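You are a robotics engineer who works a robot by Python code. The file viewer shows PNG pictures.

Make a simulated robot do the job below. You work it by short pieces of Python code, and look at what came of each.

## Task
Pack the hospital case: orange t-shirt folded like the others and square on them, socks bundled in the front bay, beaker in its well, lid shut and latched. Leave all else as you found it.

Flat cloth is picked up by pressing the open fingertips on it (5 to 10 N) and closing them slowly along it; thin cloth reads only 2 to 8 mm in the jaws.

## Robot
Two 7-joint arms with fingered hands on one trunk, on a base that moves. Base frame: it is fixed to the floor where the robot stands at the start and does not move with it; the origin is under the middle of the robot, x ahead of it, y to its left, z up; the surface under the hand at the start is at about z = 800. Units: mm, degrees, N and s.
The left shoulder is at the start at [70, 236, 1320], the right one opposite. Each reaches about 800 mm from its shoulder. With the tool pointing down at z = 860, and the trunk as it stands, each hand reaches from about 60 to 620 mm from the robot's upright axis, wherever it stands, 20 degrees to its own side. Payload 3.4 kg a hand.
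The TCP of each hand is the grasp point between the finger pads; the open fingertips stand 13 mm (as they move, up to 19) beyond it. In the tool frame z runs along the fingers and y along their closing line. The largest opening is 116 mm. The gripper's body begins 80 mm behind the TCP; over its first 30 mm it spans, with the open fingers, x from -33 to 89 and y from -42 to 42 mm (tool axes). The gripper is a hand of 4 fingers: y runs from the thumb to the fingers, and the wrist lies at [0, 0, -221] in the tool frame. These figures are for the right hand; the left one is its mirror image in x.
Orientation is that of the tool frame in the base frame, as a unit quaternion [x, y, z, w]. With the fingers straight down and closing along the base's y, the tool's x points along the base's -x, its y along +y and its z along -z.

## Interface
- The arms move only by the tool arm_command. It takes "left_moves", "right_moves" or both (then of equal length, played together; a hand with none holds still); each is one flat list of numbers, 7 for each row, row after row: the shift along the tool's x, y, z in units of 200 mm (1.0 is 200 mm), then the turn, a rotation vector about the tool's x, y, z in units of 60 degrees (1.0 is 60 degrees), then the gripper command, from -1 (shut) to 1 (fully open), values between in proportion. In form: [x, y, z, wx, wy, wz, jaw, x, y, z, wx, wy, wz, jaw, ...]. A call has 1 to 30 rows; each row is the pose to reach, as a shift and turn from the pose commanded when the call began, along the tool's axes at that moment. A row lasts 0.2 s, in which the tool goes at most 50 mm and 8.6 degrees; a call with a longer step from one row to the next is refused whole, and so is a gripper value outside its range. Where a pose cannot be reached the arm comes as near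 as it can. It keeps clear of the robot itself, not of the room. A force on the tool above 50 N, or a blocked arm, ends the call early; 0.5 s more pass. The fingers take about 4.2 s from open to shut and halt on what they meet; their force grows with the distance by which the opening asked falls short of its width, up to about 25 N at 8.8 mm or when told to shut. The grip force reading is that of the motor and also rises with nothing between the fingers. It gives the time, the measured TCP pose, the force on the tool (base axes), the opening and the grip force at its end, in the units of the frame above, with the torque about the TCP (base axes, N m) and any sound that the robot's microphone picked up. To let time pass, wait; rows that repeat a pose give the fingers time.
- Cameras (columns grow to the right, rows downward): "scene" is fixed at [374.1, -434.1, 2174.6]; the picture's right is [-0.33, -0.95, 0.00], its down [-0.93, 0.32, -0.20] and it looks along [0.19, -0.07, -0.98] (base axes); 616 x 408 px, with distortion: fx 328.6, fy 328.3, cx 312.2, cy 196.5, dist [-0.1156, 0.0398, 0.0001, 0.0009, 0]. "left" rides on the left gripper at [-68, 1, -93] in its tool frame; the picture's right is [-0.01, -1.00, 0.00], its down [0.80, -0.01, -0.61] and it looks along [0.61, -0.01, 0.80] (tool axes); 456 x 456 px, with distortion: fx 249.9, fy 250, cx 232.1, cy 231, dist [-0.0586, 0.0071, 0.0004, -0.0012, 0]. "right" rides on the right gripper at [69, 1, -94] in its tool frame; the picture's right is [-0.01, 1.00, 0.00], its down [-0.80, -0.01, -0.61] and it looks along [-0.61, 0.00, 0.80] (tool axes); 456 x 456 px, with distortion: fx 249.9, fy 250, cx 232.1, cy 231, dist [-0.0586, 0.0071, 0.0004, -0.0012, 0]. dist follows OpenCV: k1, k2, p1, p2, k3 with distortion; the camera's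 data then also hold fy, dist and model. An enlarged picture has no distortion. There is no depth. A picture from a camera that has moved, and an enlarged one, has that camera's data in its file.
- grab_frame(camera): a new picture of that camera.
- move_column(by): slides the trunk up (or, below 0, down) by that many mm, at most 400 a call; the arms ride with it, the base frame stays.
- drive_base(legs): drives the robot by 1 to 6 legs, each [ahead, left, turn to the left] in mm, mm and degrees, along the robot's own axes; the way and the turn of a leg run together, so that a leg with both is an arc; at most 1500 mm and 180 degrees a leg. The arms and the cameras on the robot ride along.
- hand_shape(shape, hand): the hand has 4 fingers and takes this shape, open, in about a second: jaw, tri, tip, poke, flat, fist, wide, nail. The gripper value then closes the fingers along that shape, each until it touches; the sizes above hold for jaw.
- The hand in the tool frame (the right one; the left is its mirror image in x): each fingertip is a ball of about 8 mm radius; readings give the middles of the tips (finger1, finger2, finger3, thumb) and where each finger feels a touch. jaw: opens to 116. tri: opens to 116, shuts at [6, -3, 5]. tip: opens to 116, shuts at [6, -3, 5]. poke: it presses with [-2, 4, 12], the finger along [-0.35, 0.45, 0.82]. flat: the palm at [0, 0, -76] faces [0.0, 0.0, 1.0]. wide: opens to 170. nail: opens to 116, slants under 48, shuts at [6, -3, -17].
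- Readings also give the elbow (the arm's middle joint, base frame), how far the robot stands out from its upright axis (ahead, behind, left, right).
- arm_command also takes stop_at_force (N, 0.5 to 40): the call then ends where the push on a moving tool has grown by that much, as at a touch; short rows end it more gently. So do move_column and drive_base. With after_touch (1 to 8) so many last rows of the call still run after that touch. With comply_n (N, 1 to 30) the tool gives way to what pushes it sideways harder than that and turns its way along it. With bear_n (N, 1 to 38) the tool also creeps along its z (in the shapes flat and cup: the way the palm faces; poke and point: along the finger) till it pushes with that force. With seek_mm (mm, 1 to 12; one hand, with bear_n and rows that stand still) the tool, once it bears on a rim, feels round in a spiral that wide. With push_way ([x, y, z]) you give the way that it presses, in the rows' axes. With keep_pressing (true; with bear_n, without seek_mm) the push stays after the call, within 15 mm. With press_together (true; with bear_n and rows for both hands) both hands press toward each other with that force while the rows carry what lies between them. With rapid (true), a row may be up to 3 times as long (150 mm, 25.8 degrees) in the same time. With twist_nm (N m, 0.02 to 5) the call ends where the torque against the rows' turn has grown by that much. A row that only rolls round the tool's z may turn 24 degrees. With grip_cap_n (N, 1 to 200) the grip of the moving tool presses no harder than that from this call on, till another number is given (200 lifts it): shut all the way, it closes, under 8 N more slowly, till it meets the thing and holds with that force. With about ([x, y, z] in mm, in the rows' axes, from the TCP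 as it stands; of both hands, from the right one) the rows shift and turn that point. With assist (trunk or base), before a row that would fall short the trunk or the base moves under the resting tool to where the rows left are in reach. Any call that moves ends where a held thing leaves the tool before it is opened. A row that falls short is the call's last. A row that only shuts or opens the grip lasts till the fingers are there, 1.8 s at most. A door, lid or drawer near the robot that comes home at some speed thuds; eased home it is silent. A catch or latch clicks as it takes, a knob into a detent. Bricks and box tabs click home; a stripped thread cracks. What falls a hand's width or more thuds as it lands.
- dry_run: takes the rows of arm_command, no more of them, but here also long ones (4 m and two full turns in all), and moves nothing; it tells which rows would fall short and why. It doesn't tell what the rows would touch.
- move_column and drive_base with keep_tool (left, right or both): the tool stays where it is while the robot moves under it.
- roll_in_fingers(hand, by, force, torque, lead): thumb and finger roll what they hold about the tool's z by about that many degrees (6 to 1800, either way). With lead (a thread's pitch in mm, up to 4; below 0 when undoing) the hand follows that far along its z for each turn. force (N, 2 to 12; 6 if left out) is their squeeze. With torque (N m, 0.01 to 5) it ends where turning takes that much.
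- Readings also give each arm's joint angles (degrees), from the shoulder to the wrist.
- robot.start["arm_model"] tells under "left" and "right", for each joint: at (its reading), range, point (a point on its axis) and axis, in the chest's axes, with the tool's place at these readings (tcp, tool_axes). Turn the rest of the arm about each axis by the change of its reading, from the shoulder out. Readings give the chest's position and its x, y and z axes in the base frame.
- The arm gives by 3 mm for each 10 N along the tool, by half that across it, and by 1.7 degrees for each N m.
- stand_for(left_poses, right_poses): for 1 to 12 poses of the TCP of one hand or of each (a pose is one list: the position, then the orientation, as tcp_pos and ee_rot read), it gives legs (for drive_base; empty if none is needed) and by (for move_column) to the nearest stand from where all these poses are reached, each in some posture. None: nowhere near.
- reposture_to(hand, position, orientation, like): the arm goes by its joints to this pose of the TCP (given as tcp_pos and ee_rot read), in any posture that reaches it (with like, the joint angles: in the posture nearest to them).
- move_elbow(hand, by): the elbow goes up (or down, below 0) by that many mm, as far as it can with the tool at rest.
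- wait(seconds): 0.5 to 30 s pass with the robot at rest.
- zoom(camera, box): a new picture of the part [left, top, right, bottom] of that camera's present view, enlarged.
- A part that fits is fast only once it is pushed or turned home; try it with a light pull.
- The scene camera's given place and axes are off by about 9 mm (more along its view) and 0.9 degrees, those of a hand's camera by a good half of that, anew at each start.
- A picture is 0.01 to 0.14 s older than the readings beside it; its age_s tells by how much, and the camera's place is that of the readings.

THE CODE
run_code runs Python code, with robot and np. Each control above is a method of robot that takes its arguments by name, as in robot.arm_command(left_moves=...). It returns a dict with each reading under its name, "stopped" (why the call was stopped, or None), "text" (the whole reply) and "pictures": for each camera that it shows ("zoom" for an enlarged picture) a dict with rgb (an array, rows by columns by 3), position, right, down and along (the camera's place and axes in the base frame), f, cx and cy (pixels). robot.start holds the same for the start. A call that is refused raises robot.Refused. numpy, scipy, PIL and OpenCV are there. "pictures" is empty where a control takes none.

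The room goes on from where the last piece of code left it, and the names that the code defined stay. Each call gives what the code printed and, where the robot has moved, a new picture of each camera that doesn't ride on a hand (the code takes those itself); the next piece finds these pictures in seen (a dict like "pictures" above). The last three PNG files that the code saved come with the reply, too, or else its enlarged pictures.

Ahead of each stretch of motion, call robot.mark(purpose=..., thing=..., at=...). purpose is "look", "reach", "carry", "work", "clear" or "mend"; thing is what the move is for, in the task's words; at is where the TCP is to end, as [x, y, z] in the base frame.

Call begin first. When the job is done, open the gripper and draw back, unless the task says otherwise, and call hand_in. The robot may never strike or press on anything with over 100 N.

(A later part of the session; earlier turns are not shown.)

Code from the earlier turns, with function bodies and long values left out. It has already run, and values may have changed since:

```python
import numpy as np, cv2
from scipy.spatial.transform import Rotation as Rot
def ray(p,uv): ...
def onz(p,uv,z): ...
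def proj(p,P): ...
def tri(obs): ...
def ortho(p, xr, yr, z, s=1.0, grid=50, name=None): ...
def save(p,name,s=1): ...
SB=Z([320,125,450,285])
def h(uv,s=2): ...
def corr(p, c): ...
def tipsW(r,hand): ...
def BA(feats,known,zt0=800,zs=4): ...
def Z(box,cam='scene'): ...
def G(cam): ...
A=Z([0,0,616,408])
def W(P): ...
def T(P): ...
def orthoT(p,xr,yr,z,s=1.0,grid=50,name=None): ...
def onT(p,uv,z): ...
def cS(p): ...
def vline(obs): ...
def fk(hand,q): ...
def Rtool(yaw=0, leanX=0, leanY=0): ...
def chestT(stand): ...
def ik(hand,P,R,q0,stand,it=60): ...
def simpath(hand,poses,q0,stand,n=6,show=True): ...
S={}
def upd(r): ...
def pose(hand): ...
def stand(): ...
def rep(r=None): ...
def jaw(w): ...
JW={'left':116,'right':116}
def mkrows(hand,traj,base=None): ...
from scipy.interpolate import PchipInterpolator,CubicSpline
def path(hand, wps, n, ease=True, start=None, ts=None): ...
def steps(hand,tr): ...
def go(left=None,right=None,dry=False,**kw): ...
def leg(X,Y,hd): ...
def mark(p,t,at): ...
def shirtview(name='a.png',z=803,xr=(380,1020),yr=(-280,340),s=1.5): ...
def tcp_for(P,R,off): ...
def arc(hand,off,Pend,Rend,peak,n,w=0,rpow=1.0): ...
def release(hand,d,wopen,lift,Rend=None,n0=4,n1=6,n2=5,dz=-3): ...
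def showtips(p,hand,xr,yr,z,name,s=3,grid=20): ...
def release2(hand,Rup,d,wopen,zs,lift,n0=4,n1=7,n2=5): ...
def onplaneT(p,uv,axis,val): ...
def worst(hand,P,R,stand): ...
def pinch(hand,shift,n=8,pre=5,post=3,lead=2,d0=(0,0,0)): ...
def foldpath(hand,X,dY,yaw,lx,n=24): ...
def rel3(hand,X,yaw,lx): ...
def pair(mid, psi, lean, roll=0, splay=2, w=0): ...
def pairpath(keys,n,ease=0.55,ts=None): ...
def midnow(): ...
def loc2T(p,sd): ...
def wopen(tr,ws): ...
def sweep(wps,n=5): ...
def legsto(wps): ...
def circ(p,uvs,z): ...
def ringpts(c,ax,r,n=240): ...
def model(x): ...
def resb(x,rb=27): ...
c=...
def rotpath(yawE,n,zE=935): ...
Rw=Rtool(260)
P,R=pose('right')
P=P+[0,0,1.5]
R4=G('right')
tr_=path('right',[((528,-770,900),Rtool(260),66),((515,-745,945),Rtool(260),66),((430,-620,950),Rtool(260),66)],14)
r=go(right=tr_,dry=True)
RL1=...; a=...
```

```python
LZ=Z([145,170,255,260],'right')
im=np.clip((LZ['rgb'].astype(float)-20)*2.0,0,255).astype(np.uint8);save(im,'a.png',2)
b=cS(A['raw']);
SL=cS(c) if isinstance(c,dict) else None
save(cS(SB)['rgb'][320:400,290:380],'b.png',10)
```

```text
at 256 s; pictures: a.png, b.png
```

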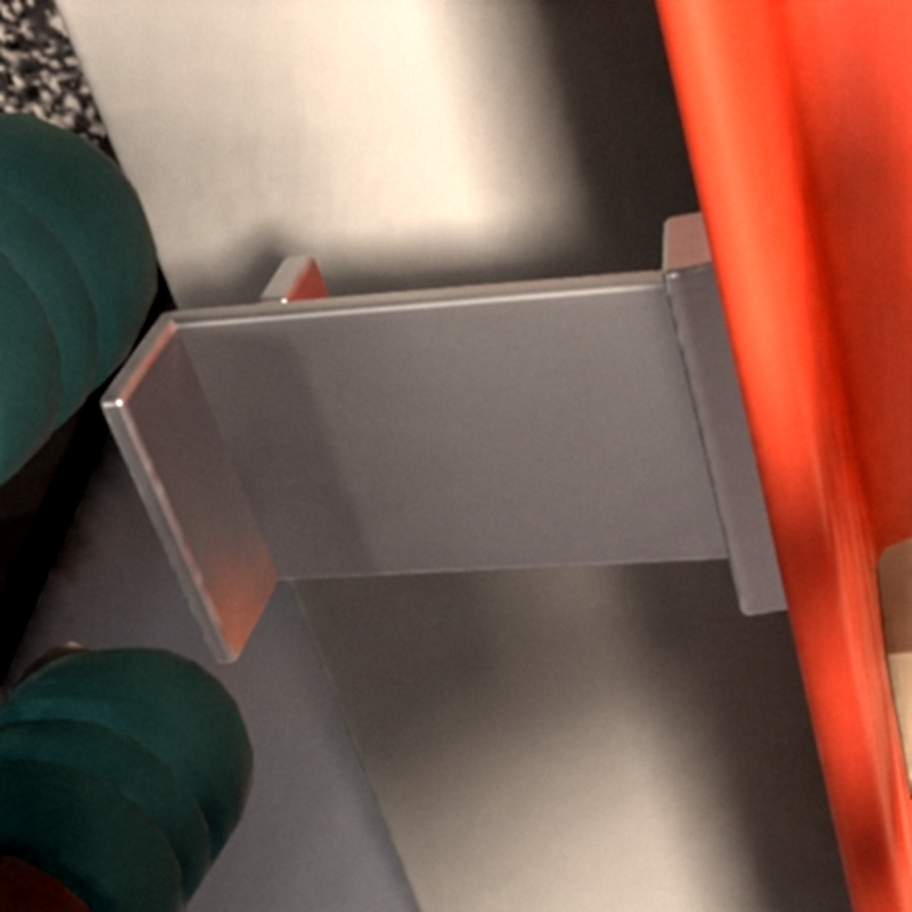

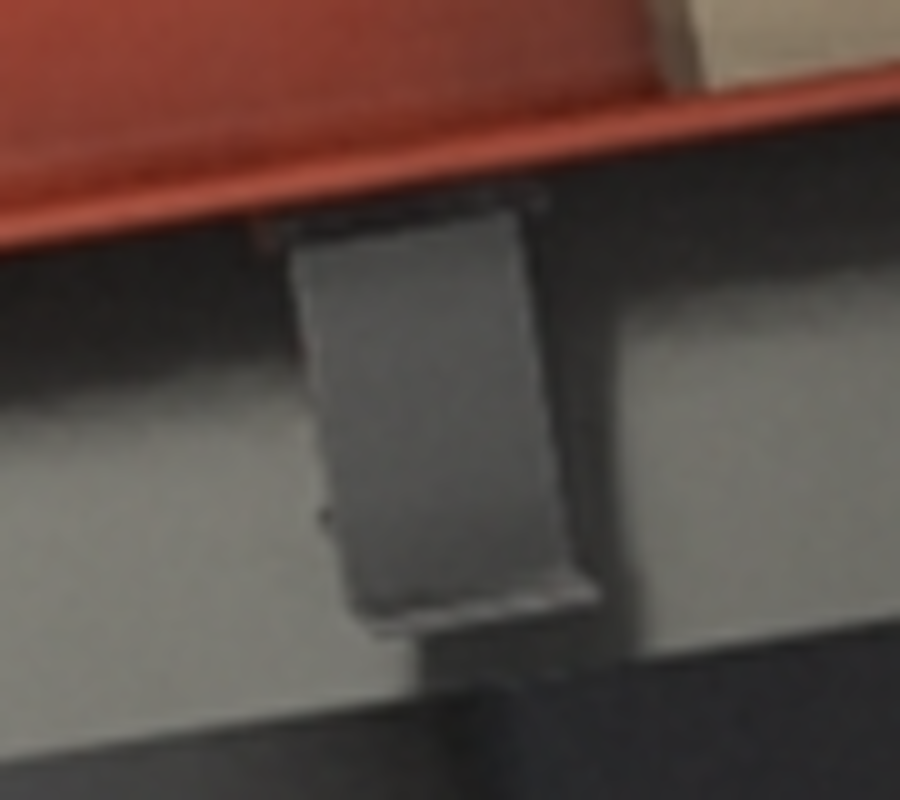

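```python
SBc=cS(SB)
def s10(uv): return h(uv,10)+np.array([290,320])
for n,a_,b_ in [('hingeL',(663,287),(293,249)),('hingeR',(724,558),(515,212)),('hookL',(113,405),(375,632)),('hookR',(230,658),(598,597)),('endL',(176,323),(352,605)),('endR',(280,578),(568,565)),('tabL',(300,260),(322,515))]:
    X,e=tri([(LZ,h(a_)),(SBc,s10(b_))]);print(n,T(X),np.round(e,1),'at Y-646/-684',onplaneT(LZ,h(a_),1,-646.5 if n[-1]=='L' else -684.5))
print('front rim',[onT(RL1,h(uv),892)[:2] for uv in [(384,10),(455,350),(527,668)]])
```

```text
hingeL [ 417.78 -644.66  864.69] [0. 0.] at Y-646/-684 [ 417.34 -646.5   861.31]
hingeR [ 417.51 -680.44  861.86] [0.4 0.4] at Y-646/-684 [ 416.39 -684.5   856.21]
hookL [ 359.87 -646.02  865.26] [1.1 1.1] at Y-646/-684 [ 360.87 -646.5   866.01]
hookR [ 359.76 -681.1   863.92] [1.1 1.1] at Y-646/-684 [ 358.99 -684.5   860.38]
endL [ 363.17 -646.71  849.2 ] [0.8 0.8] at Y-646/-684 [ 364.33 -646.5   850.88]
endR [ 364.09 -680.41  851.41] [0.7 0.7] at Y-646/-684 [ 362.56 -684.5   846.22]
tabL [ 376.55 -646.06  841.86] [0.2 0.2] at Y-646/-684 [ 376.53 -646.5   841.32]
front rim [array([ 426.57, -529.57]), array([ 425.69, -616.07]), array([ 427.5 , -812.13])]
at 256 s; pictures: none, as the robot has not moved
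```

```python
HX,HZ=892.5,894.5
def lidpose(phi,r,Y,delta=0,nn=9.5,w=30):
    p=np.radians(phi);d=np.array([-np.cos(p),0,np.sin(p)]);n=np.array([np.sin(p),0,np.cos(p)]);dl=np.radians(delta)
    z=np.array([0,-1.,0])*np.cos(dl)-n*np.sin(dl);R=Rot.from_matrix(np.stack([d,np.cross(z,d),z],1))
    tip=np.array([HX,Y,HZ])+d*r+n*nn
    return tip-R.apply([0,0,5]),R,w
sd=(260,-275,-35,1242)
LP=[lidpose(100,315,-440)[:2],lidpose(100,315,-518)[:2]]+[lidpose(ph,315+(100-ph)*0.5,-518,30*max(0,1-ph/45))[:2] for ph in (80,60,40,20,3)]
simpath('left',LP,S['left_joint angles'],sd)
for P,R in LP: print(worst('left',P,R,sd))
legs=sweep([(260,-275,-35)],5)
```

```text
left [ 956.55 -435.   1203.06] err 0 q [ 62.  56. -52.  67. -25.  51.  19.] elbow [ 707.  -40. 1177.]
left [ 956.55 -513.   1203.06] err 0 q [ 68.  43. -56.  58. -30.  47.  20.] elbow [ 719. -102. 1178.]
left [ 845.42 -513.   1216.21] err 0 q [ 59.  58. -55.  96. -36.  25.  13.] elbow [ 701.  -27. 1173.]
left [ 733.23 -513.   1189.37] err 0 q [ 57.  67. -64. 122. -49.   5.   6.] elbow [ 686.   10. 1181.]
left [ 634.51 -513.01 1123.76] err 0 q [ 72.  67. -96. 134. -51. -15. -18.] elbow [ 694.    2. 1198.]
left [ 562.65 -513.21 1026.19] err 0 q [  84.   54. -121.  136.  -37.  -27.  -53.] elbow [ 717.  -56. 1209.]
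left [ 530.12 -513.59  925.36] err 0 q [  83.   34. -132.  129.  -27.  -44.  -72.] elbow [ 722. -143. 1195.]
d 514 elbY -296..-33 wristlocal [532. 452. -39.]
d 534 elbY -309..-94 wristlocal [577. 388. -39.]
d 429 elbY -377..-20 wristlocal [486. 324. -26.]
d 333 elbY -397..10 wristlocal [394. 260. -53.]
d 278 elbY -387..12 wristlocal [ 320.  208. -108.]
d 272 elbY -381..1 wristlocal [ 278.  167. -156.]
d 301 elbY -388..-14 wristlocal [ 247.  125. -213.]
[ 172. -240.    1.] {'ltcp': (707, -6), 'lcam': (750, 71), 'lelb': (453, 164), 'rtcp': (390, -658), 'rcam': (419, -574), 'relb': (103, -707)}
[ 195. -243.   -8.] {'ltcp': (761, -97), 'lcam': (816, -27), 'lelb': (537, 111), 'rtcp': (345, -691), 'rcam': (387, -612), 'relb': (54, -694)}
[ 219. -250.  -17.] {'ltcp': (800, -196), 'lcam': (865, -135), 'lelb': (612, 45), 'rtcp': (295, -716), 'rcam': (349, -645), 'relb': (8, -673)}
[ 240. -261.  -26.] {'ltcp': (823, -299), 'lcam': (897, -249), 'lelb': (676, -30), 'rtcp': (242, -733), 'rcam': (307, -671), 'relb': (-34, -645)}
[ 260. -275.  -35.] {'ltcp': (829, -405), 'lcam': (910, -367), 'lelb': (726, -116), 'rtcp': (187, -741), 'rcam': (261, -691), 'relb': (-72, -611)}
at 256 s; pictures: none, as the robot has not moved
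```

```python
mark('reach','lid',(956,-513,1203))
r=upd(robot.drive_base(legs=legsto([(260,-275,-35)])));rep(r)
Pa,Ra,_=lidpose(100,315,-450)
P0,R0=pose('left');print(np.degrees((Ra*R0.inv()).magnitude()),np.degrees((Ra*R0.inv()).as_rotvec()))
tl_=path('left',[(Pa,Ra,64)],24)
r=go(tl_,dry=True)
q=simpath('left',[(p,R) for p,R,w in tl_[3::4]],S['left_joint angles'],stand())
for p,R,w in tl_[3::4]: print(p.round(),'cam',(p+R.apply([-89,0,-94])).round(),'wrist',(p+R.apply([0,0,-221])).round())
```

```text
stopped: None | []
left [ 828.9 -418.6  985.1] z [ 0.  0. -1.] y [-0.4   0.92  0.  ] w 34.2 gf 0.0 F [-0.7 -0.  -0.8] elb [ 731. -127. 1225.] q [ 85.  42. -90.  83. -93.  87.  11.]
right [ 180.2 -742.2  950. ] z [-0. -0. -1.] y [ 0.55 -0.84  0.  ] w 66.1 gf 0.0 F [-0.   0.1 -0.3] elb [ -77. -607. 1272.] q [  77.  130. -100.  143. -101.   72. -145.]
stand [ 261.8 -276.8  -36.2 1242.6] t 258.9
112.49416157854031 [-75.17  59.18  59.18]
[('left', (np.float64(16.3), np.float64(7.2)))]
every row is in reach
left [ 840.54 -421.01 1004.9 ] err 0 q [ 85.  44. -86.  79. -87.  85.   9.] elbow [ 731. -117. 1225.]
left [ 861.81 -425.41 1041.23] err 0 q [ 83.  48. -79.  72. -75.  82.   8.] elbow [ 730. -100. 1223.]
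left [ 892.75 -431.81 1094.08] err 0 q [ 78.  51. -70.  63. -58.  78.   9.] elbow [ 727.  -82. 1214.]
left [ 923.69 -438.2  1146.93] err 0 q [ 71.  54. -61.  62. -42.  68.  14.] elbow [ 721.  -64. 1198.]
left [ 944.96 -442.6  1183.26] err 0 q [ 65.  56. -55.  65. -31.  57.  18.] elbow [ 715.  -51. 1185.]
left [ 956.55 -445.   1203.06] err 0 q [ 61.  57. -52.  68. -25.  49.  19.] elbow [ 711.  -45. 1177.]
[ 841. -421. 1005.] cam [ 926. -367. 1086.] wrist [ 860. -394. 1223.]
[ 862. -425. 1041.] cam [ 947. -342. 1092.] wrist [ 908. -346. 1242.]
[ 893. -432. 1094.] cam [ 960. -321. 1094.] wrist [ 955. -282. 1244.]
[ 924. -438. 1147.] cam [ 955. -323. 1098.] wrist [ 970. -237. 1226.]
[ 945. -443. 1183.] cam [ 947. -338. 1107.] wrist [ 964. -224. 1210.]
[ 957. -445. 1203.] cam [ 941. -351. 1115.] wrist [ 957. -224. 1203.]
at 259 s; pictures: scene
```

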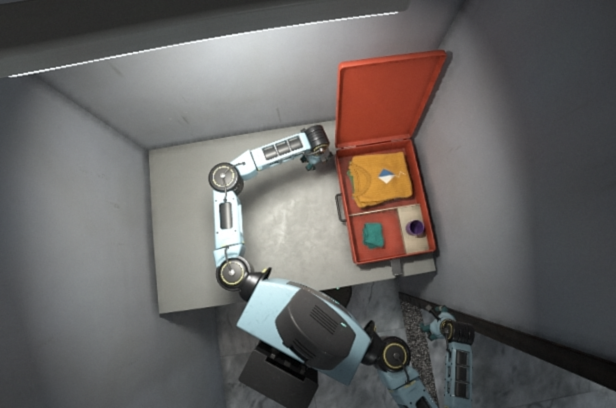

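```python
go(tl_)
LL=G('left');save(LL,'l.png',2)
a=Z([310,40,460,170]);save(a,'a.png',2)
```

```text
stopped: None | ["left joints allow a turn about the tool's z of: [210.0, -170.0]"]
left [ 956.7 -443.2 1203.4] z [ 0. -1. -0.] y [-0.98 -0.    0.17] w 62.7 gf 0.1 F [ 3.9  2.  -1.9] elb [ 709.  -42. 1176.] q [ 60.  58. -50.  70. -26.  49.  19.]
right [ 180.2 -741.2  950.4] z [-0. -0. -1.] y [ 0.55 -0.84  0.  ] w 66.1 gf 0.1 F [-0.1 -0.  -0.2] elb [ -77. -607. 1272.] q [  77.  130. -100.  143. -101.   72. -145.]
stand [ 261.8 -275.7  -36.2 1242.7] t 264.4
at 264 s; pictures: scene, l.png, a.png
```

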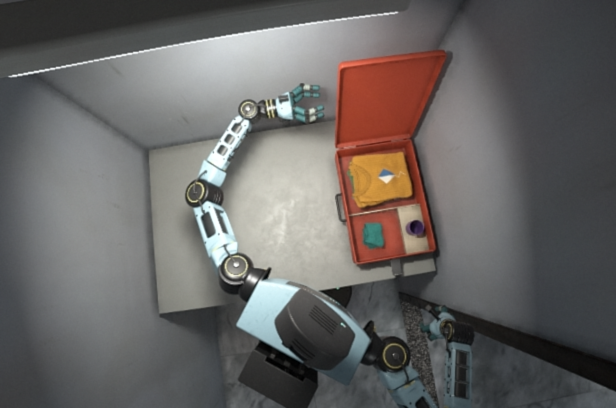

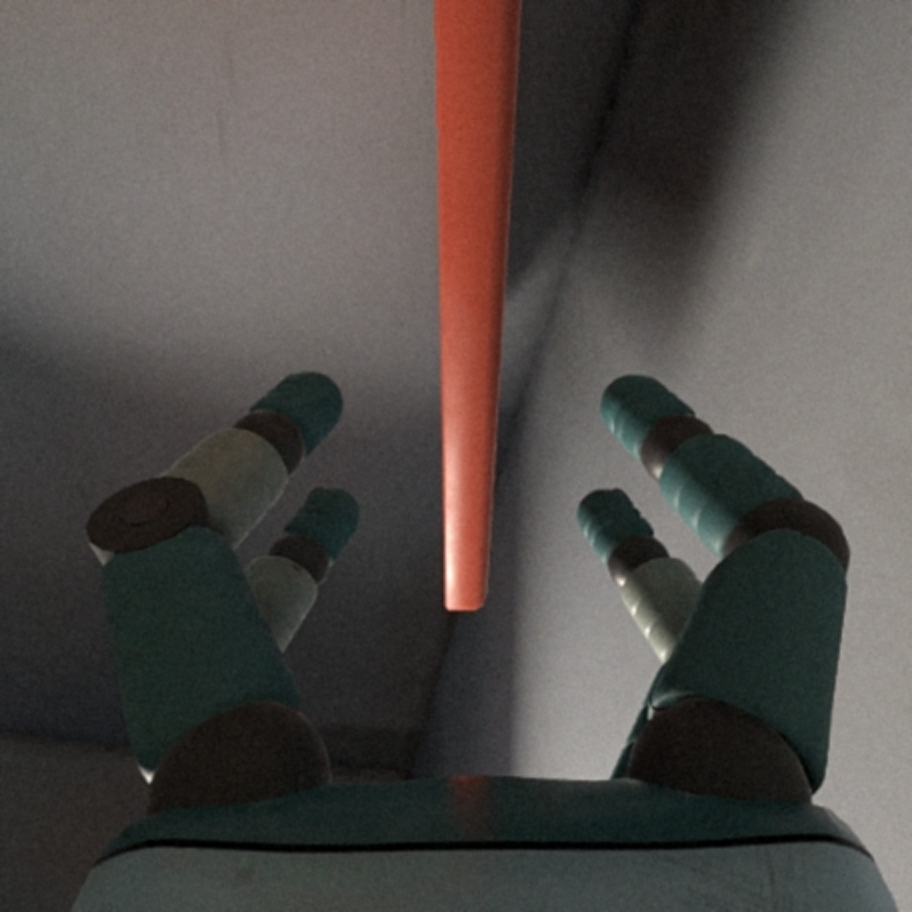

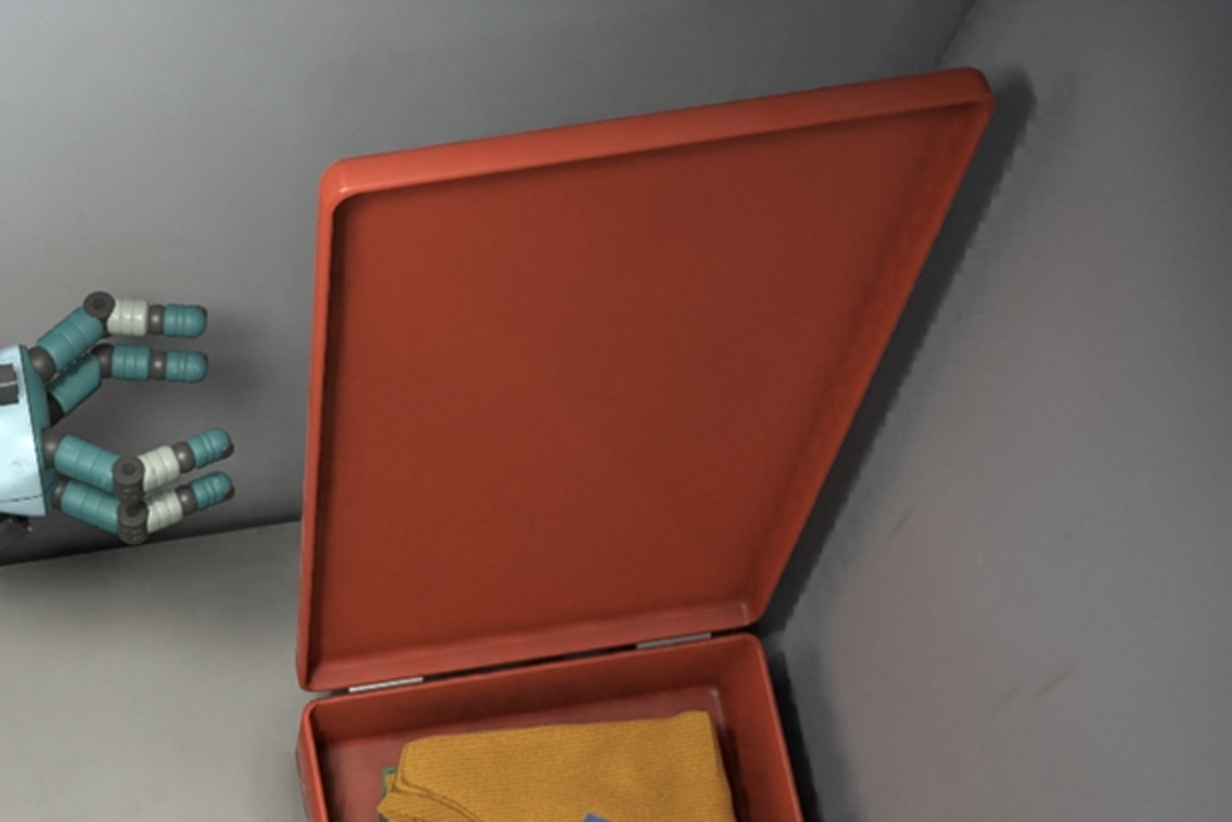

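```python
def lidcoords(P,phi=100):
    p=np.radians(phi);d=np.array([-np.cos(p),0,np.sin(p)]);n=np.array([np.sin(p),0,np.cos(p)]);Q=P-[HX,0,HZ];return round(Q@d,1),round(Q@n,1)
for uv in [(433,10),(521,10),(440,300),(505,300),(445,600),(487,600),(465,611)]:
    print(uv,lidcoords(onplaneT(LL,h(uv),1,-505)))
ins=path('left',[lidpose(100,315,-519,w=40)],5)
def swing(ph0,ph1,n,w=28):
    tr=[]
    for i in range(1,n+1):
        u=i/n;u=u-0.55*np.sin(2*np.pi*u)/(2*np.pi);ph=ph0+(ph1-ph0)*u
        s=np.clip((100-ph)/94,0,1)
        tr.append(lidpose(ph,315+45*s**2,-519,28*np.clip((55-ph)/47,0,1),w=w))
    return tr
sw=swing(100,7,24)
r=go(ins+sw,dry=True)
```

```text
(433, 10) (np.float64(219.1), np.float64(0.1))
(521, 10) (np.float64(218.7), np.float64(21.7))
(440, 300) (np.float64(292.7), np.float64(0.6))
(505, 300) (np.float64(292.4), np.float64(21.8))
(445, 600) (np.float64(450.8), np.float64(0.4))
(487, 600) (np.float64(450.6), np.float64(22.2))
(465, 611) (np.float64(460.3), np.float64(10.9))
[('left', (np.float64(34.1), np.float64(7.0)))]
every row is in reach
at 264 s; pictures: scene
```

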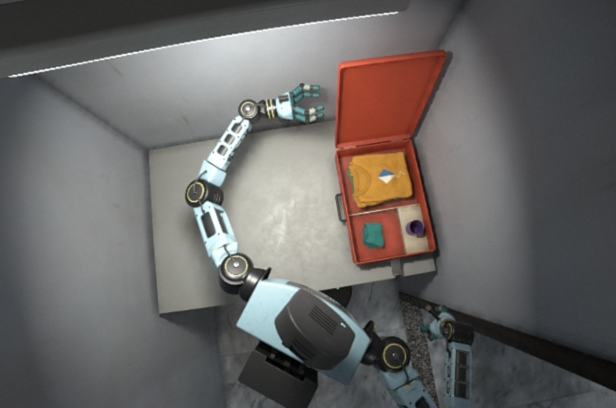

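```python
def lidpose2(phi,r,Y,delta,w):
    # placed by the inner fingertips
    P,R,_=lidpose(phi,r,Y,delta,nn=-9.5,w=w)
    return P-R.apply([0,w/2+8,0]),R,w
mark('reach','lid',lidpose2(100,315,-521,0,26)[0])
p_in=lidpose(100,315,-521,nn=11,w=40)
tl_=path('left',[p_in],5)+[lidpose(100,315,-521,nn=11,w=26)]*3
go(tl_)
mark('work','lid',lidpose2(7,360,-521,28,26)[0])
tl_=[lidpose2(ph,315,-521,0,26) for ph in (99,97.5,95.5,93,90,86.5,83,79.5,76.5,74.5)]
r=go(tl_)
print(S.get('left_touch'))
LL=G('left');save(LL,'l.png',1)
```

```text
stopped: None | ["left joints allow a turn about the tool's z of: [200.0, -180.0]"]
left [ 958.  -515.9 1202.7] z [-0. -1.  0.] y [-0.98  0.    0.17] w 26.3 gf 0.1 F [ 3.6  2.7 -1.1] elb [ 723. -100. 1175.] q [ 66.  46. -54.  61. -31.  46.  21.]
right [ 180.1 -741.5  950.3] z [-0. -0. -1.] y [ 0.55 -0.84  0.  ] w 66.1 gf 0.0 F [ 0.2 -0.1 -0.2] elb [ -77. -607. 1272.] q [  77.  130. -100.  143. -101.   72. -145.]
stand [ 261.9 -276.2  -36.2 1242.7] t 268.0
stopped: None | ["left joints allow a turn about the tool's z of: [200.0, -240.0]"]
left [ 819.8 -514.8 1200.9] z [ 0. -1.  0.] y [-0.96 -0.01 -0.27] w 25.5 gf 0.1 F [ 3.6  3.2 -0.8] elb [ 697.  -15. 1169.] q [ 52.  63. -52. 105. -36.  20.   7.]
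right [ 180.  -741.5  950.3] z [-0. -0. -1.] y [ 0.55 -0.84  0.  ] w 66.1 gf 0.0 F [ 0.1  0.1 -0.2] elb [ -77. -607. 1272.] q [  77.  129. -100.  143. -101.   72. -145.]
stand [ 261.4 -275.8  -36.2 1242.9] t 270.6
None
at 271 s; pictures: scene, l.png
```

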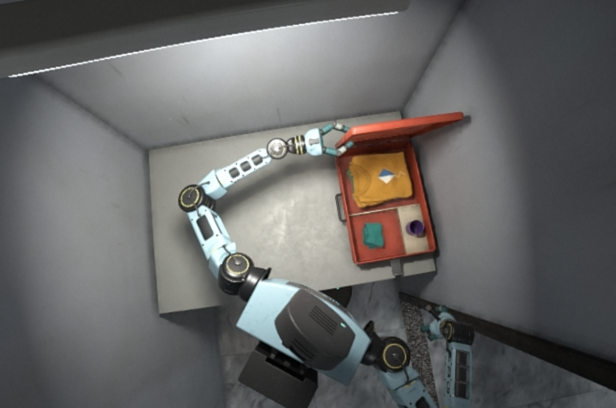

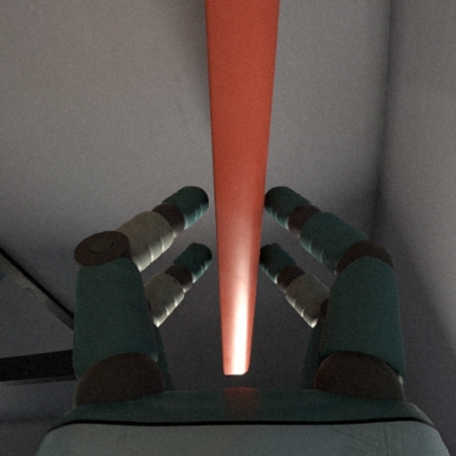

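```python
print(pose('left')); print(JW)
p=Z([335,140,445,290],'scene'); save(p,'a.png',1)
pl=G('left'); save(pl,'b.png',2)
```

```text
(array([ 819.78, -514.78, 1200.9 ]), Rotation.from_matrix(array([[-0.27, -0.96,  0.  ],
                            [ 0.  , -0.01, -1.  ],
                            [ 0.96, -0.27,  0.  ]])))
{'left': 26, 'right': np.float64(66.0)}
at 271 s; pictures: a.png, b.png
```

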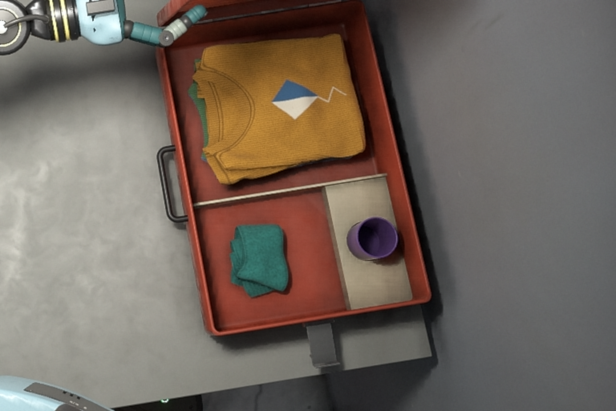

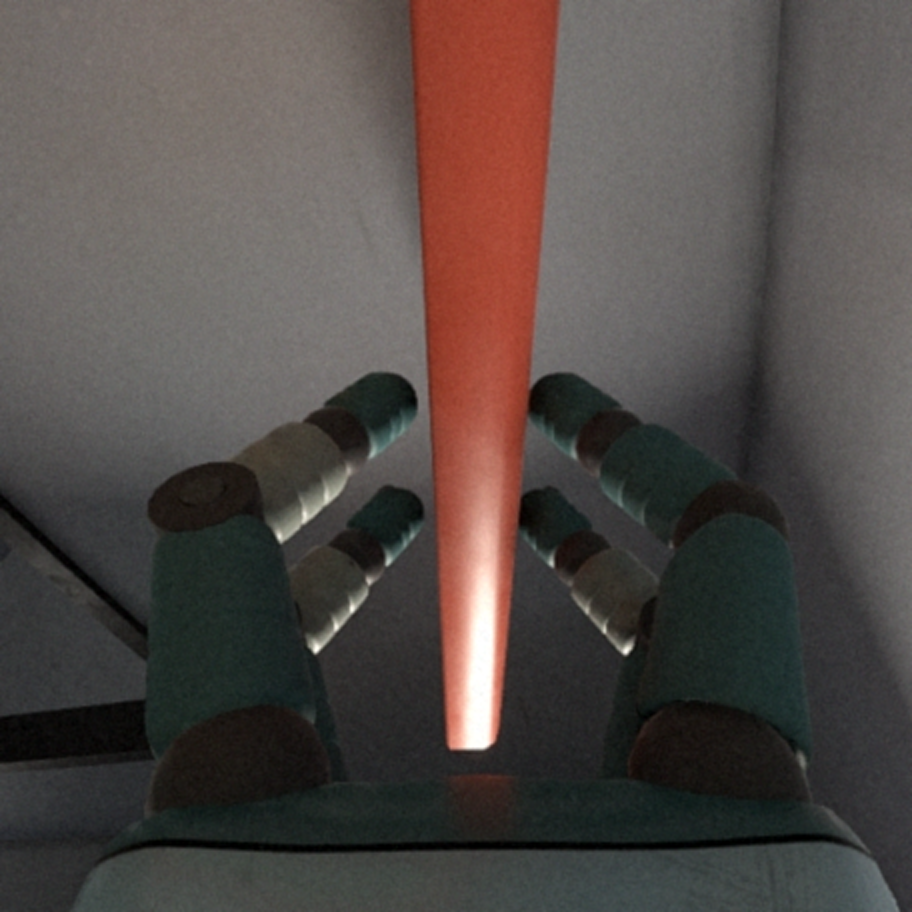

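```python
n=20
u=np.linspace(0,1,n+1)[1:];u=u-0.6*np.sin(2*np.pi*u)/(2*np.pi)
tr=[]
for s in u:
    phi=74.5+(9-74.5)*s
    a=np.clip((58-phi)/(58-9),0,1)
    tr.append(lidpose2(phi,315+45*s,-521,28*a,26+3*(a>0.5)))
r=go(left=tr,dry=True)
print(tr[-1][0])
```

```text
[('left', (np.float64(31.1), np.float64(6.0)))]
every row is in reach
[ 538.92 -527.15  963.37]
at 271 s; pictures: scene
```

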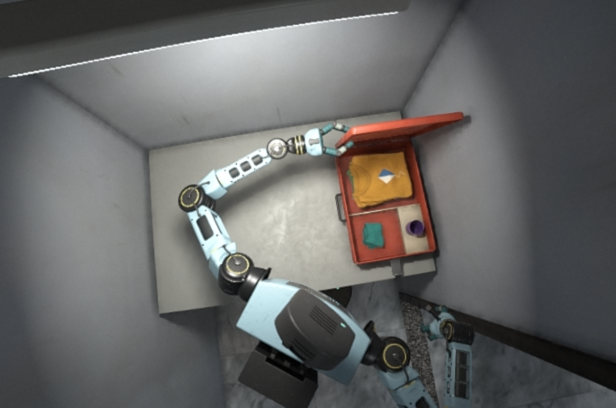

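```python
mark('work','lid',tr[-1][0])
r=go(left=tr)
p=Z([335,140,445,290],'scene'); save(p,'a.png',1)
pl=G('left'); save(pl,'b.png',2)
```

```text
stopped: None | ["left joints allow a turn about the tool's z of: [130.0, -360.0]"]
left [ 538.5 -526.   963.4] z [-0.08 -0.88 -0.46] y [-0.13  0.47 -0.87] w 28.0 gf 0.1 F [ 3.7  1.9 -2.7] elb [ 731. -140. 1227.] q [  90.   38. -132.  133.  -22.  -38.  -67.]
right [ 179.8 -742.   950. ] z [-0. -0. -1.] y [ 0.55 -0.84  0.  ] w 66.1 gf 0.1 F [ 0.3 -0.  -0.3] elb [ -77. -608. 1272.] q [  77.  129. -100.  143. -101.   72. -145.]
stand [ 261.1 -276.6  -36.2 1243.6] t 275.2
at 275 s; pictures: scene, a.png, b.png
```

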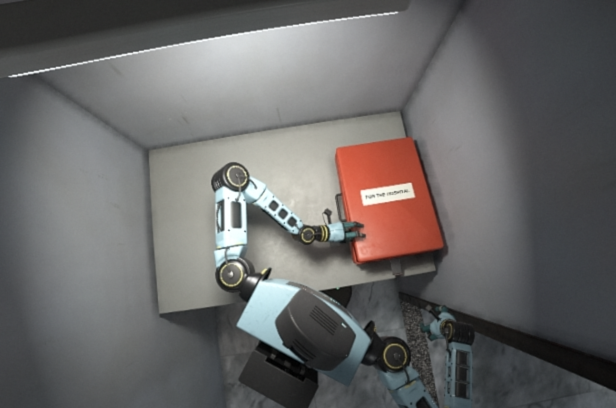

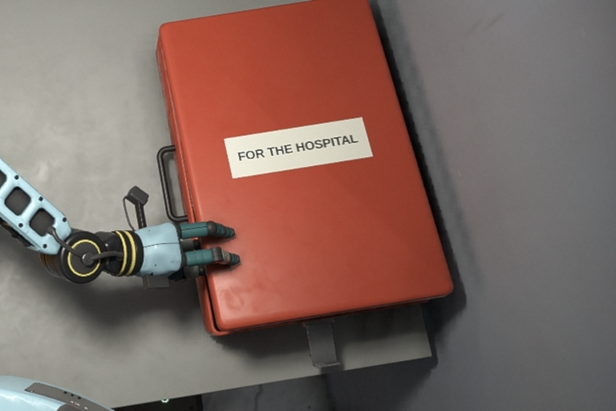

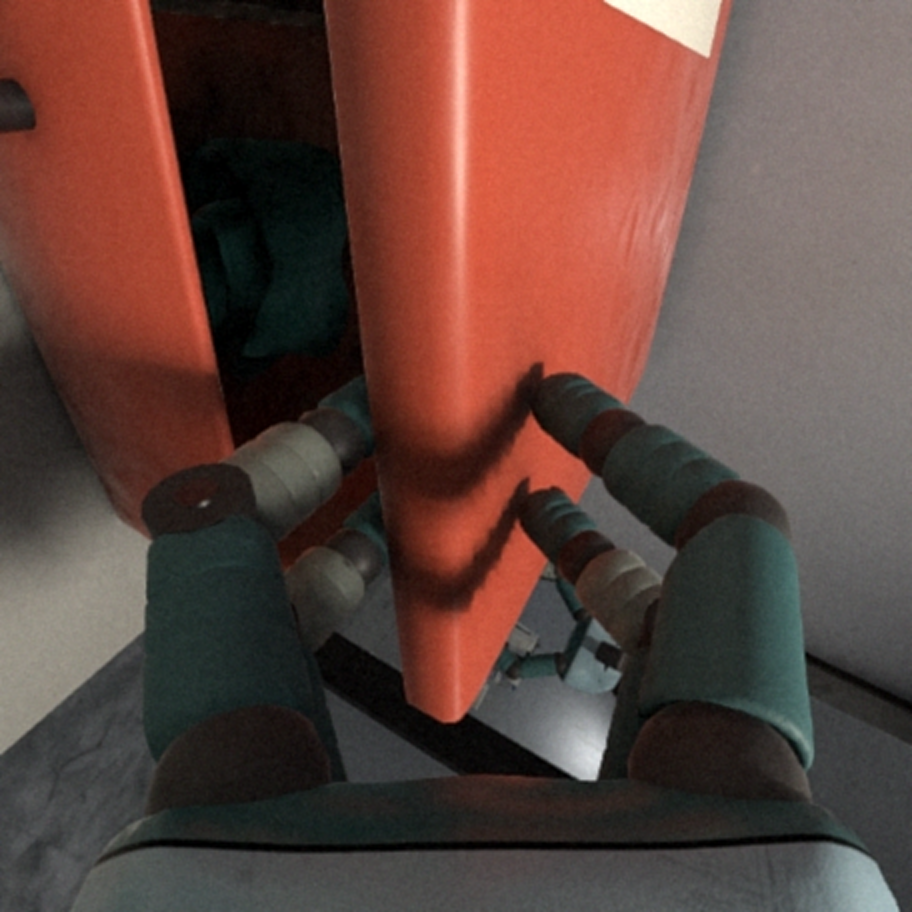

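```python
print(r['text'])
print(T(tipsW(S,'left')).round(1))
```

```text
clock: 275.2
left_tcp_pos: [441.1, -610.0, 963.4]
left_ee_rot: [0.035, 0.854, -0.507, -0.111]
left_ft_force: [4.0, 1.2, -2.7]
left_ft_torque: [-0.17, 0.19, -0.45]
left_width: 28.0
left_finger_force: 0.1
left_shape: jaw
left_fingertips: [[-18.8, 21.7, 4.1], [19.0, 21.7, 4.7], [18.7, -22.5, 5.0], [-19.0, -21.9, 5.0]]
left_touch: [[-18.8, 20.8, -8.8], [18.9, 20.7, -8.3], -, -]
left_joint angles: [90.5, 38.4, -131.6, 132.8, -22.4, -38.2, -66.6]
left_elbow: [697.0, -262.0, 1227.0]
right_tcp_pos: [50.9, -761.8, 950.0]
right_ee_rot: [0.979, 0.203, -0.001, 0.002]
right_ft_force: [0.3, -0.1, -0.3]
right_ft_torque: [0.02, 0.05, -0.01]
right_width: 66.1
right_finger_force: 0.1
right_shape: jaw
right_fingertips: [[19.4, 41.8, 5.0], [-19.0, 40.5, 5.1], [-18.9, -40.0, 5.4], [17.8, -39.9, 5.1]]
right_joint angles: [77.2, 129.3, -99.7, 142.8, -101.3, 71.6, -144.7]
right_elbow: [-179.0, -586.0, 1272.0]
left joints allow a turn about the tool's z of: [130.0, -360.0]
trunk travel left (down, up): [-749.0, 191.0]
robot x, y, heading: [208.7, -315.2, -45.9]
stands out: [410.0, 260.0, 460.0, 530.0]
chest position: [210.9, -320.6, 1243.6]
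chest axes: [[0.6951, -0.7189, -0.0015], [0.7189, 0.6951, 0.0009], [0.0004, -0.0017, 1.0]]
[[ 553.8 -519.6  939.7]
 [ 516.4 -520.   945.2]
 [ 522.7 -540.9  983.6]
 [ 559.8 -540.8  977.3]]
at 275 s; pictures: none, as the robot has not moved
```

```python
def tippose(Y,z,phi,X=None,w=29):
    P,R,_=lidpose2(phi,360,-521,28,w)
    tip=P+R.apply([0,w/2+8,5])
    want=np.array([tip[0],Y,z])
    return P+want-tip,R,w
keys=[(0,-520,942.5,9),(2,-519,934,7.7),(4,-516,917,5),(6,-511,906,3.2),(8,-506,903,2.6),(11,-502,901.3,2.3),(14,-498.5,899,2),(17,-495,896.5,1.6),(19,-492,896,1.5),(21,-484,898,1.5)]
k=np.array(keys);f=PchipInterpolator(k[:,0],k[:,1:])
tr=[tippose(*f(i)) for i in range(1,22)]
r=go(left=tr,dry=True)
mark('work','lid',tr[-1][0])
r=go(left=tr)
print(r['text'])
p=Z([335,140,445,290],'scene'); save(p,'a.png',1)
pl=G('left'); save(pl,'b.png',2)
```

```text
[('left', (np.float64(9.0), np.float64(1.4)))]
every row is in reach
stopped: None | ["left joints allow a turn about the tool's z of: [110.0, -360.0]", 'heard: thud']
left [ 532.3 -489.6  920.4] z [-0.02 -0.88 -0.47] y [-0.03  0.47 -0.88] w 28.0 gf 0.1 F [ 1.7  1.6 -0.9] elb [ 720.  -98. 1169.] q [  74.   46. -128.  133.  -30.  -42.  -82.]
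right [ 179.8 -741.8  950.1] z [-0. -0. -1.] y [ 0.55 -0.84  0.  ] w 66.1 gf 0.0 F [ 0.3 -0.  -0.1] elb [ -77. -607. 1271.] q [  77.  129. -100.  143. -101.   72. -145.]
stand [ 260.8 -276.2  -36.2 1242.4] t 279.9
clock: 279.9
left_tcp_pos: [441.2, -573.1, 920.4]
left_ee_rot: [0.066, 0.855, -0.51, -0.059]
left_ft_force: [2.0, 1.3, -0.9]
left_ft_torque: [-0.12, 0.1, -0.29]
left_width: 28.0
left_finger_force: 0.1
left_shape: jaw
left_fingertips: [[-19.0, 23.7, 4.7], [19.2, 22.4, 4.6], [18.7, -22.5, 5.0], [-19.0, -21.9, 5.0]]
left_joint angles: [74.0, 45.9, -127.5, 133.1, -29.7, -41.5, -82.1]
left_elbow: [693.0, -219.0, 1169.0]
right_tcp_pos: [50.9, -761.6, 950.1]
right_ee_rot: [0.979, 0.203, -0.001, 0.002]
right_ft_force: [0.3, -0.1, -0.1]
right_ft_torque: [0.02, 0.06, -0.01]
right_width: 66.1
right_finger_force: 0.0
right_shape: jaw
right_fingertips: [[19.4, 41.8, 5.0], [-19.0, 40.5, 5.1], [-18.9, -40.0, 5.4], [17.8, -39.9, 5.1]]
right_joint angles: [77.3, 129.3, -99.5, 142.8, -101.0, 71.9, -144.8]
right_elbow: [-179.0, -585.0, 1271.0]
left joints allow a turn about the tool's z of: [110.0, -360.0]
trunk travel left (down, up): [-749.0, 191.0]
robot x, y, heading: [208.7, -315.2, -45.9]
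stands out: [380.0, 260.0, 490.0, 530.0]
chest position: [210.6, -320.1, 1242.4]
chest axes: [[0.6951, -0.7189, -0.001], [0.7189, 0.6951, 0.0008], [0.0001, -0.0013, 1.0]]
heard: thud
at 280 s; pictures: scene, a.png, b.png
```

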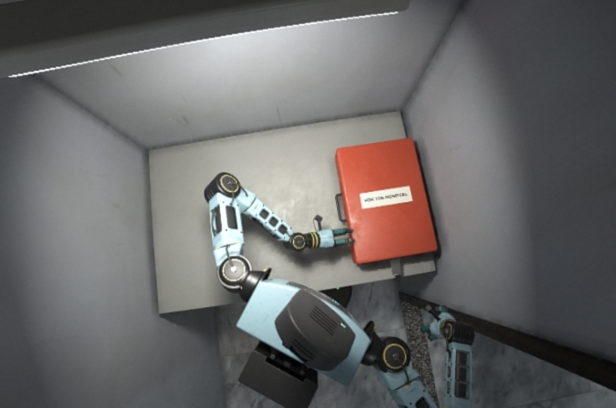

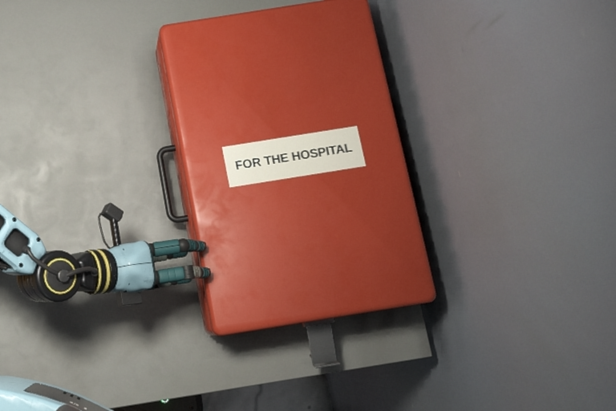

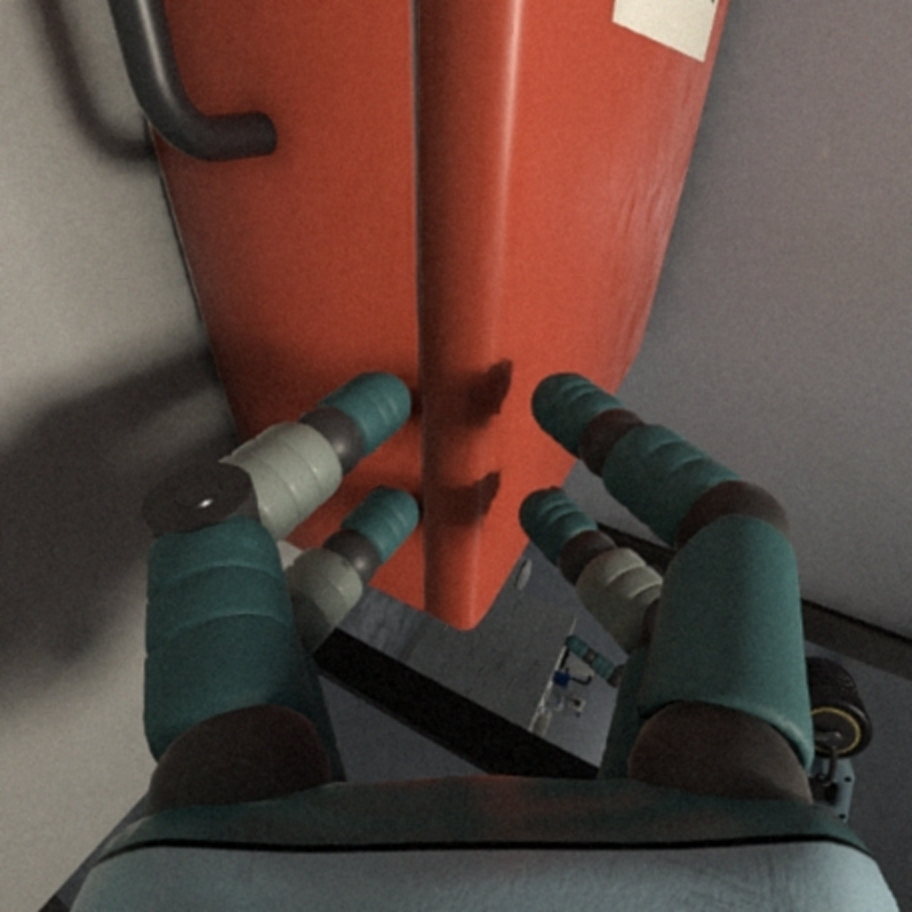

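```python
p=Z([365,230,445,290],'scene'); save(p,'a.png',1)
orthoT(p,(330,470),(-740,-590),851,5,10,'b.png')
print([(j['range']) for j in robot.start['arm_model']['right']['joints']] if 'joints' in robot.start['arm_model']['right'] else robot.start['arm_model']['right'])
```

```text
{'at': [20.18, 77.06, -26.17, 122.6, -103.28, 91.88, 127.49], 'range': [[-66.0, 170.0], [-23.0, 147.0], [-147.0, 147.0], [2.0, 144.0], [-164.0, 164.0], [-115.0, 115.0], [-172.0, 172.0]], 'point': [[66.5, -167.3, 0.5], [66.5, -234.2, 0.6], [72.9, -314.2, -16.5], [116.2, -498.0, -59.1], [210.4, -460.9, -62.1], [374.0, -335.4, -54.8], [374.3, -335.5, -109.7]], 'axis': [[0.0, -1.0, 0.0014], [-0.9377, -0.0005, -0.3474], [0.0778, -0.9749, -0.2086], [0.1096, -0.1996, 0.9737], [0.7929, 0.6083, 0.0355], [-0.6086, 0.7935, -0.0047], [0.005, -0.0021, -1.0]], 'slides': [False, False, False, False, False, False, False], 'tcp': [375.1, -335.8, -276.2], 'tool_axes': [[-1.0, 0.0, -0.005], [0.0001, 1.0, -0.0021], [0.005, -0.0021, -1.0]]}
at 280 s; pictures: a.png, b.png
```

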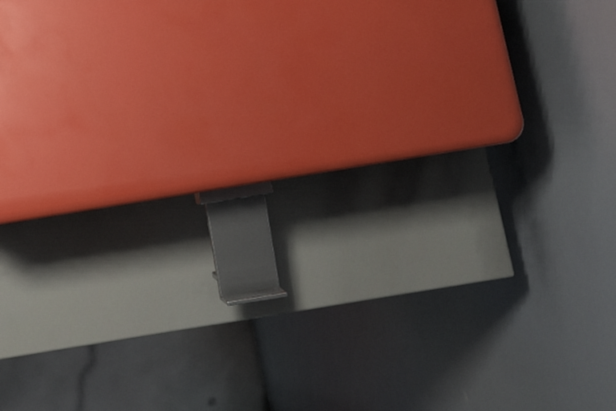

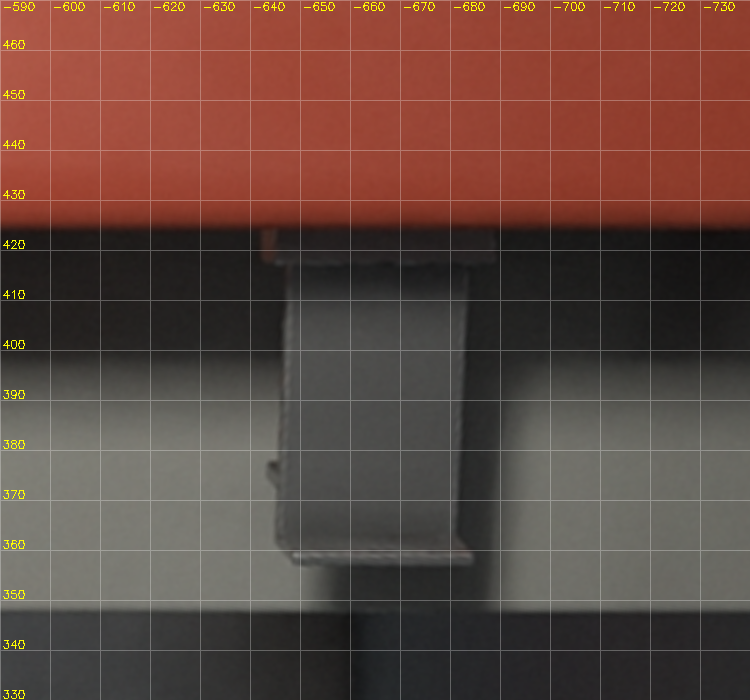

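```python
def Rlat(psi,pitch,side):
    a=np.radians(psi);p=np.radians(pitch)
    z=np.array([np.cos(a)*np.cos(p),np.sin(a)*np.cos(p),-np.sin(p)])
    up=np.array([np.cos(a)*np.sin(p),np.sin(a)*np.sin(p),np.cos(p)])
    y=up*side   # side=+1: fingers up, thumb side low; camera to the left
    return Rot.from_matrix(np.stack([np.cross(y,z),y,z],1))
LH=np.array([420.5,-663,862.])
def ltip(th,rho=55,off=10):
    t=np.radians(th);return LH+rho*np.array([-np.sin(t),0,np.cos(t)])+off*np.array([-np.cos(t),0,-np.sin(t)])
q0=S['right_joint angles']
for cz in (1343,1413):
  for side in (1,-1):
    for psi in (0,-20):
        st=list(stand());st[3]=cz
        R=Rlat(psi,45,side);w=40
        off=np.array([19*side,-side*(w/2+8),5])
        poses=[(ltip(103)+[-50,0,0]-R.apply(off),R)]+[(ltip(t)-R.apply(off),R) for t in (103,50,0)]
        print(cz,side,psi,'x',R.apply([1,0,0]).round(2))
        simpath('right',poses,q0,st)
        print([worst('right',P,R,st) for P,R in (poses[0],poses[-1])])
```

```text
1343 1 0 x [0. 1. 0.]
right [ 335.42 -682.    863.22] err 30 q [ -15.   80.  -48.  109. -162.   -2. -147.] elbow [  22. -723. 1271.]
right [ 385.42 -682.    863.22] err 0 q [ -31.   65.  -25.  112. -158.    8. -162.] elbow [  -1. -677. 1220.]
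right [ 388.2  -682.    913.03] err 0 q [ -44.   70.  -11.  122. -159.   12. -157.] elbow [ -11. -688. 1255.]
right [ 426.76 -682.    940.33] err 0 q [ -31.   71.  -18.  126. -153.   20. -158.] elbow [   6. -700. 1248.]
['d 367 elbY -781..-387 wristlocal [ 170. -374. -323.]', 'd 315 elbY -782..-378 wristlocal [ 244. -320. -246.]']
1343 1 -20 x [0.34 0.94 0.  ]
right [ 327.94 -686.42  863.22] err 74 q [  86.   95. -146.  123. -163.   12. -126.] elbow [   7. -722. 1321.]
right [ 377.94 -686.42  863.22] err 13 q [ -43.   43.   -7.  116. -163.   21. -163.] elbow [ -27. -588. 1178.]
right [ 380.72 -686.42  913.03] err 0 q [ -50.   35.    1.  128. -163.   29. -171.] elbow [ -38. -547. 1177.]
right [ 419.28 -686.42  940.33] err 1 q [ -42.   33.   -2.  131. -163.   40. -171.] elbow [ -16. -551. 1153.]
['d 347 elbY -777..-345 wristlocal [ 143. -333. -323.]', 'd 292 elbY -783..-332 wristlocal [ 217. -279. -246.]']
1343 -1 0 x [ 0. -1.  0.]
right [ 335.42 -682.    863.22] err 0 q [ -49.   66.  -12.  113.   27.   -1. -170.] elbow [ -25. -666. 1246.]
right [ 385.42 -682.    863.22] err 0 q [ -32.   63.  -23.  112.   28.   -9. -170.] elbow [  -3. -673. 1217.]
right [ 388.2  -682.    913.03] err 0 q [ -45.   68.   -9.  122.   28.  -13. -165.] elbow [ -15. -681. 1249.]
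right [ 426.76 -682.    940.33] err 0 q [ -33.   68.  -14.  126.   31.  -22. -165.] elbow [   1. -691. 1239.]
['d 367 elbY -781..-387 wristlocal [ 170. -374. -323.]', 'd 315 elbY -782..-378 wristlocal [ 244. -320. -246.]']
1343 -1 -20 x [-0.34 -0.94  0.  ]
right [ 327.94 -686.42  863.22] err 0 q [  62.   74. -144.  118.  -53.  -47.  -52.] elbow [  83. -758. 1280.]
right [ 377.94 -686.42  863.22] err 0 q [  64.   67. -141.  117.  -42.  -48.  -56.] elbow [ 117. -766. 1270.]
right [ 380.72 -686.42  913.03] err 0 q [  73.   77. -143.  128.  -36.  -44.  -67.] elbow [  79. -761. 1299.]
right [ 419.28 -686.42  940.33] err 0 q [  79.   74. -141.  131.  -23.  -45.  -75.] elbow [  94. -767. 1305.]
['d 347 elbY -777..-345 wristlocal [ 143. -333. -323.]', 'd 292 elbY -783..-332 wristlocal [ 217. -279. -246.]']
1413 1 0 x [0. 1. 0.]
right [ 335.42 -682.    863.22] err 0 q [ -28.   59.  -34.   96. -158.   -5. -169.] elbow [   2. -661. 1267.]
right [ 385.42 -682.    863.22] err 0 q [ -17.   56.  -41.   95. -157.    1. -167.] elbow [  27. -667. 1247.]
right [ 388.2  -682.    913.03] err 0 q [ -26.   62.  -31.  107. -157.    7. -165.] elbow [   7. -674. 1276.]
right [ 426.76 -682.    940.33] err 0 q [ -19.   62.  -33.  111. -154.   15. -165.] elbow [  20. -684. 1272.]
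['d 430 elbY -764..-409 wristlocal [ 170. -374. -393.]', 'd 373 elbY -780..-388 wristlocal [ 244. -320. -316.]']
1413 1 -20 x [0.34 0.94 0.  ]
right [ 327.94 -686.42  863.22] err 23 q [ -40.   47.  -16.  100. -163.    4. -158.] elbow [ -20. -605. 1249.]
right [ 377.94 -686.42  863.22] err 8 q [ -35.   35.  -14.   99. -163.   12. -171.] elbow [   2. -566. 1210.]
right [ 380.72 -686.42  913.03] err 5 q [ -41.   36.   -8.  112. -163.   20. -171.] elbow [ -17. -559. 1226.]
right [ 419.28 -686.42  940.33] err 7 q [ -36.   34.   -9.  116. -163.   29. -171.] elbow [  -1. -562. 1212.]
['d 413 elbY -758..-370 wristlocal [ 143. -333. -393.]', 'd 353 elbY -776..-347 wristlocal [ 217. -279. -316.]']
1413 -1 0 x [ 0. -1.  0.]
right [ 335.42 -682.    863.22] err 0 q [ -33.   55.  -25.   96.  -35.    6. -115.] elbow [  -6. -641. 1258.]
right [ 385.42 -682.    863.22] err 0 q [ -16.   57.  -43.   95.  -33.   -1. -110.] elbow [  29. -671. 1249.]
right [ 388.2  -682.    913.03] err 0 q [ -15.   68.  -45.  107.  -29.   -7. -108.] elbow [  23. -699. 1291.]
right [ 426.76 -682.    940.33] err 0 q [   5.   71.  -62.  111.  -14.  -13. -115.] elbow [  48. -723. 1302.]
['d 430 elbY -764..-409 wristlocal [ 170. -374. -393.]', 'd 373 elbY -780..-388 wristlocal [ 244. -320. -316.]']
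1413 -1 -20 x [-0.34 -0.94  0.  ]
right [ 327.94 -686.42  863.22] err 0 q [  49.   59. -138.  101.  -55.  -52.  -40.] elbow [ 128. -751. 1296.]
right [ 377.94 -686.42  863.22] err 0 q [  52.   55. -136.  100.  -47.  -49.  -45.] elbow [ 154. -752. 1290.]
right [ 380.72 -686.42  913.03] err 0 q [  59.   63. -137.  112.  -43.  -48.  -54.] elbow [ 128. -763. 1324.]
right [ 419.28 -686.42  940.33] err 0 q [  65.   62. -136.  116.  -33.  -47.  -61.] elbow [ 139. -769. 1335.]
['d 413 elbY -758..-370 wristlocal [ 143. -333. -393.]', 'd 353 elbY -776..-347 wristlocal [ 217. -279. -316.]']
at 280 s; pictures: none, as the robot has not moved
```

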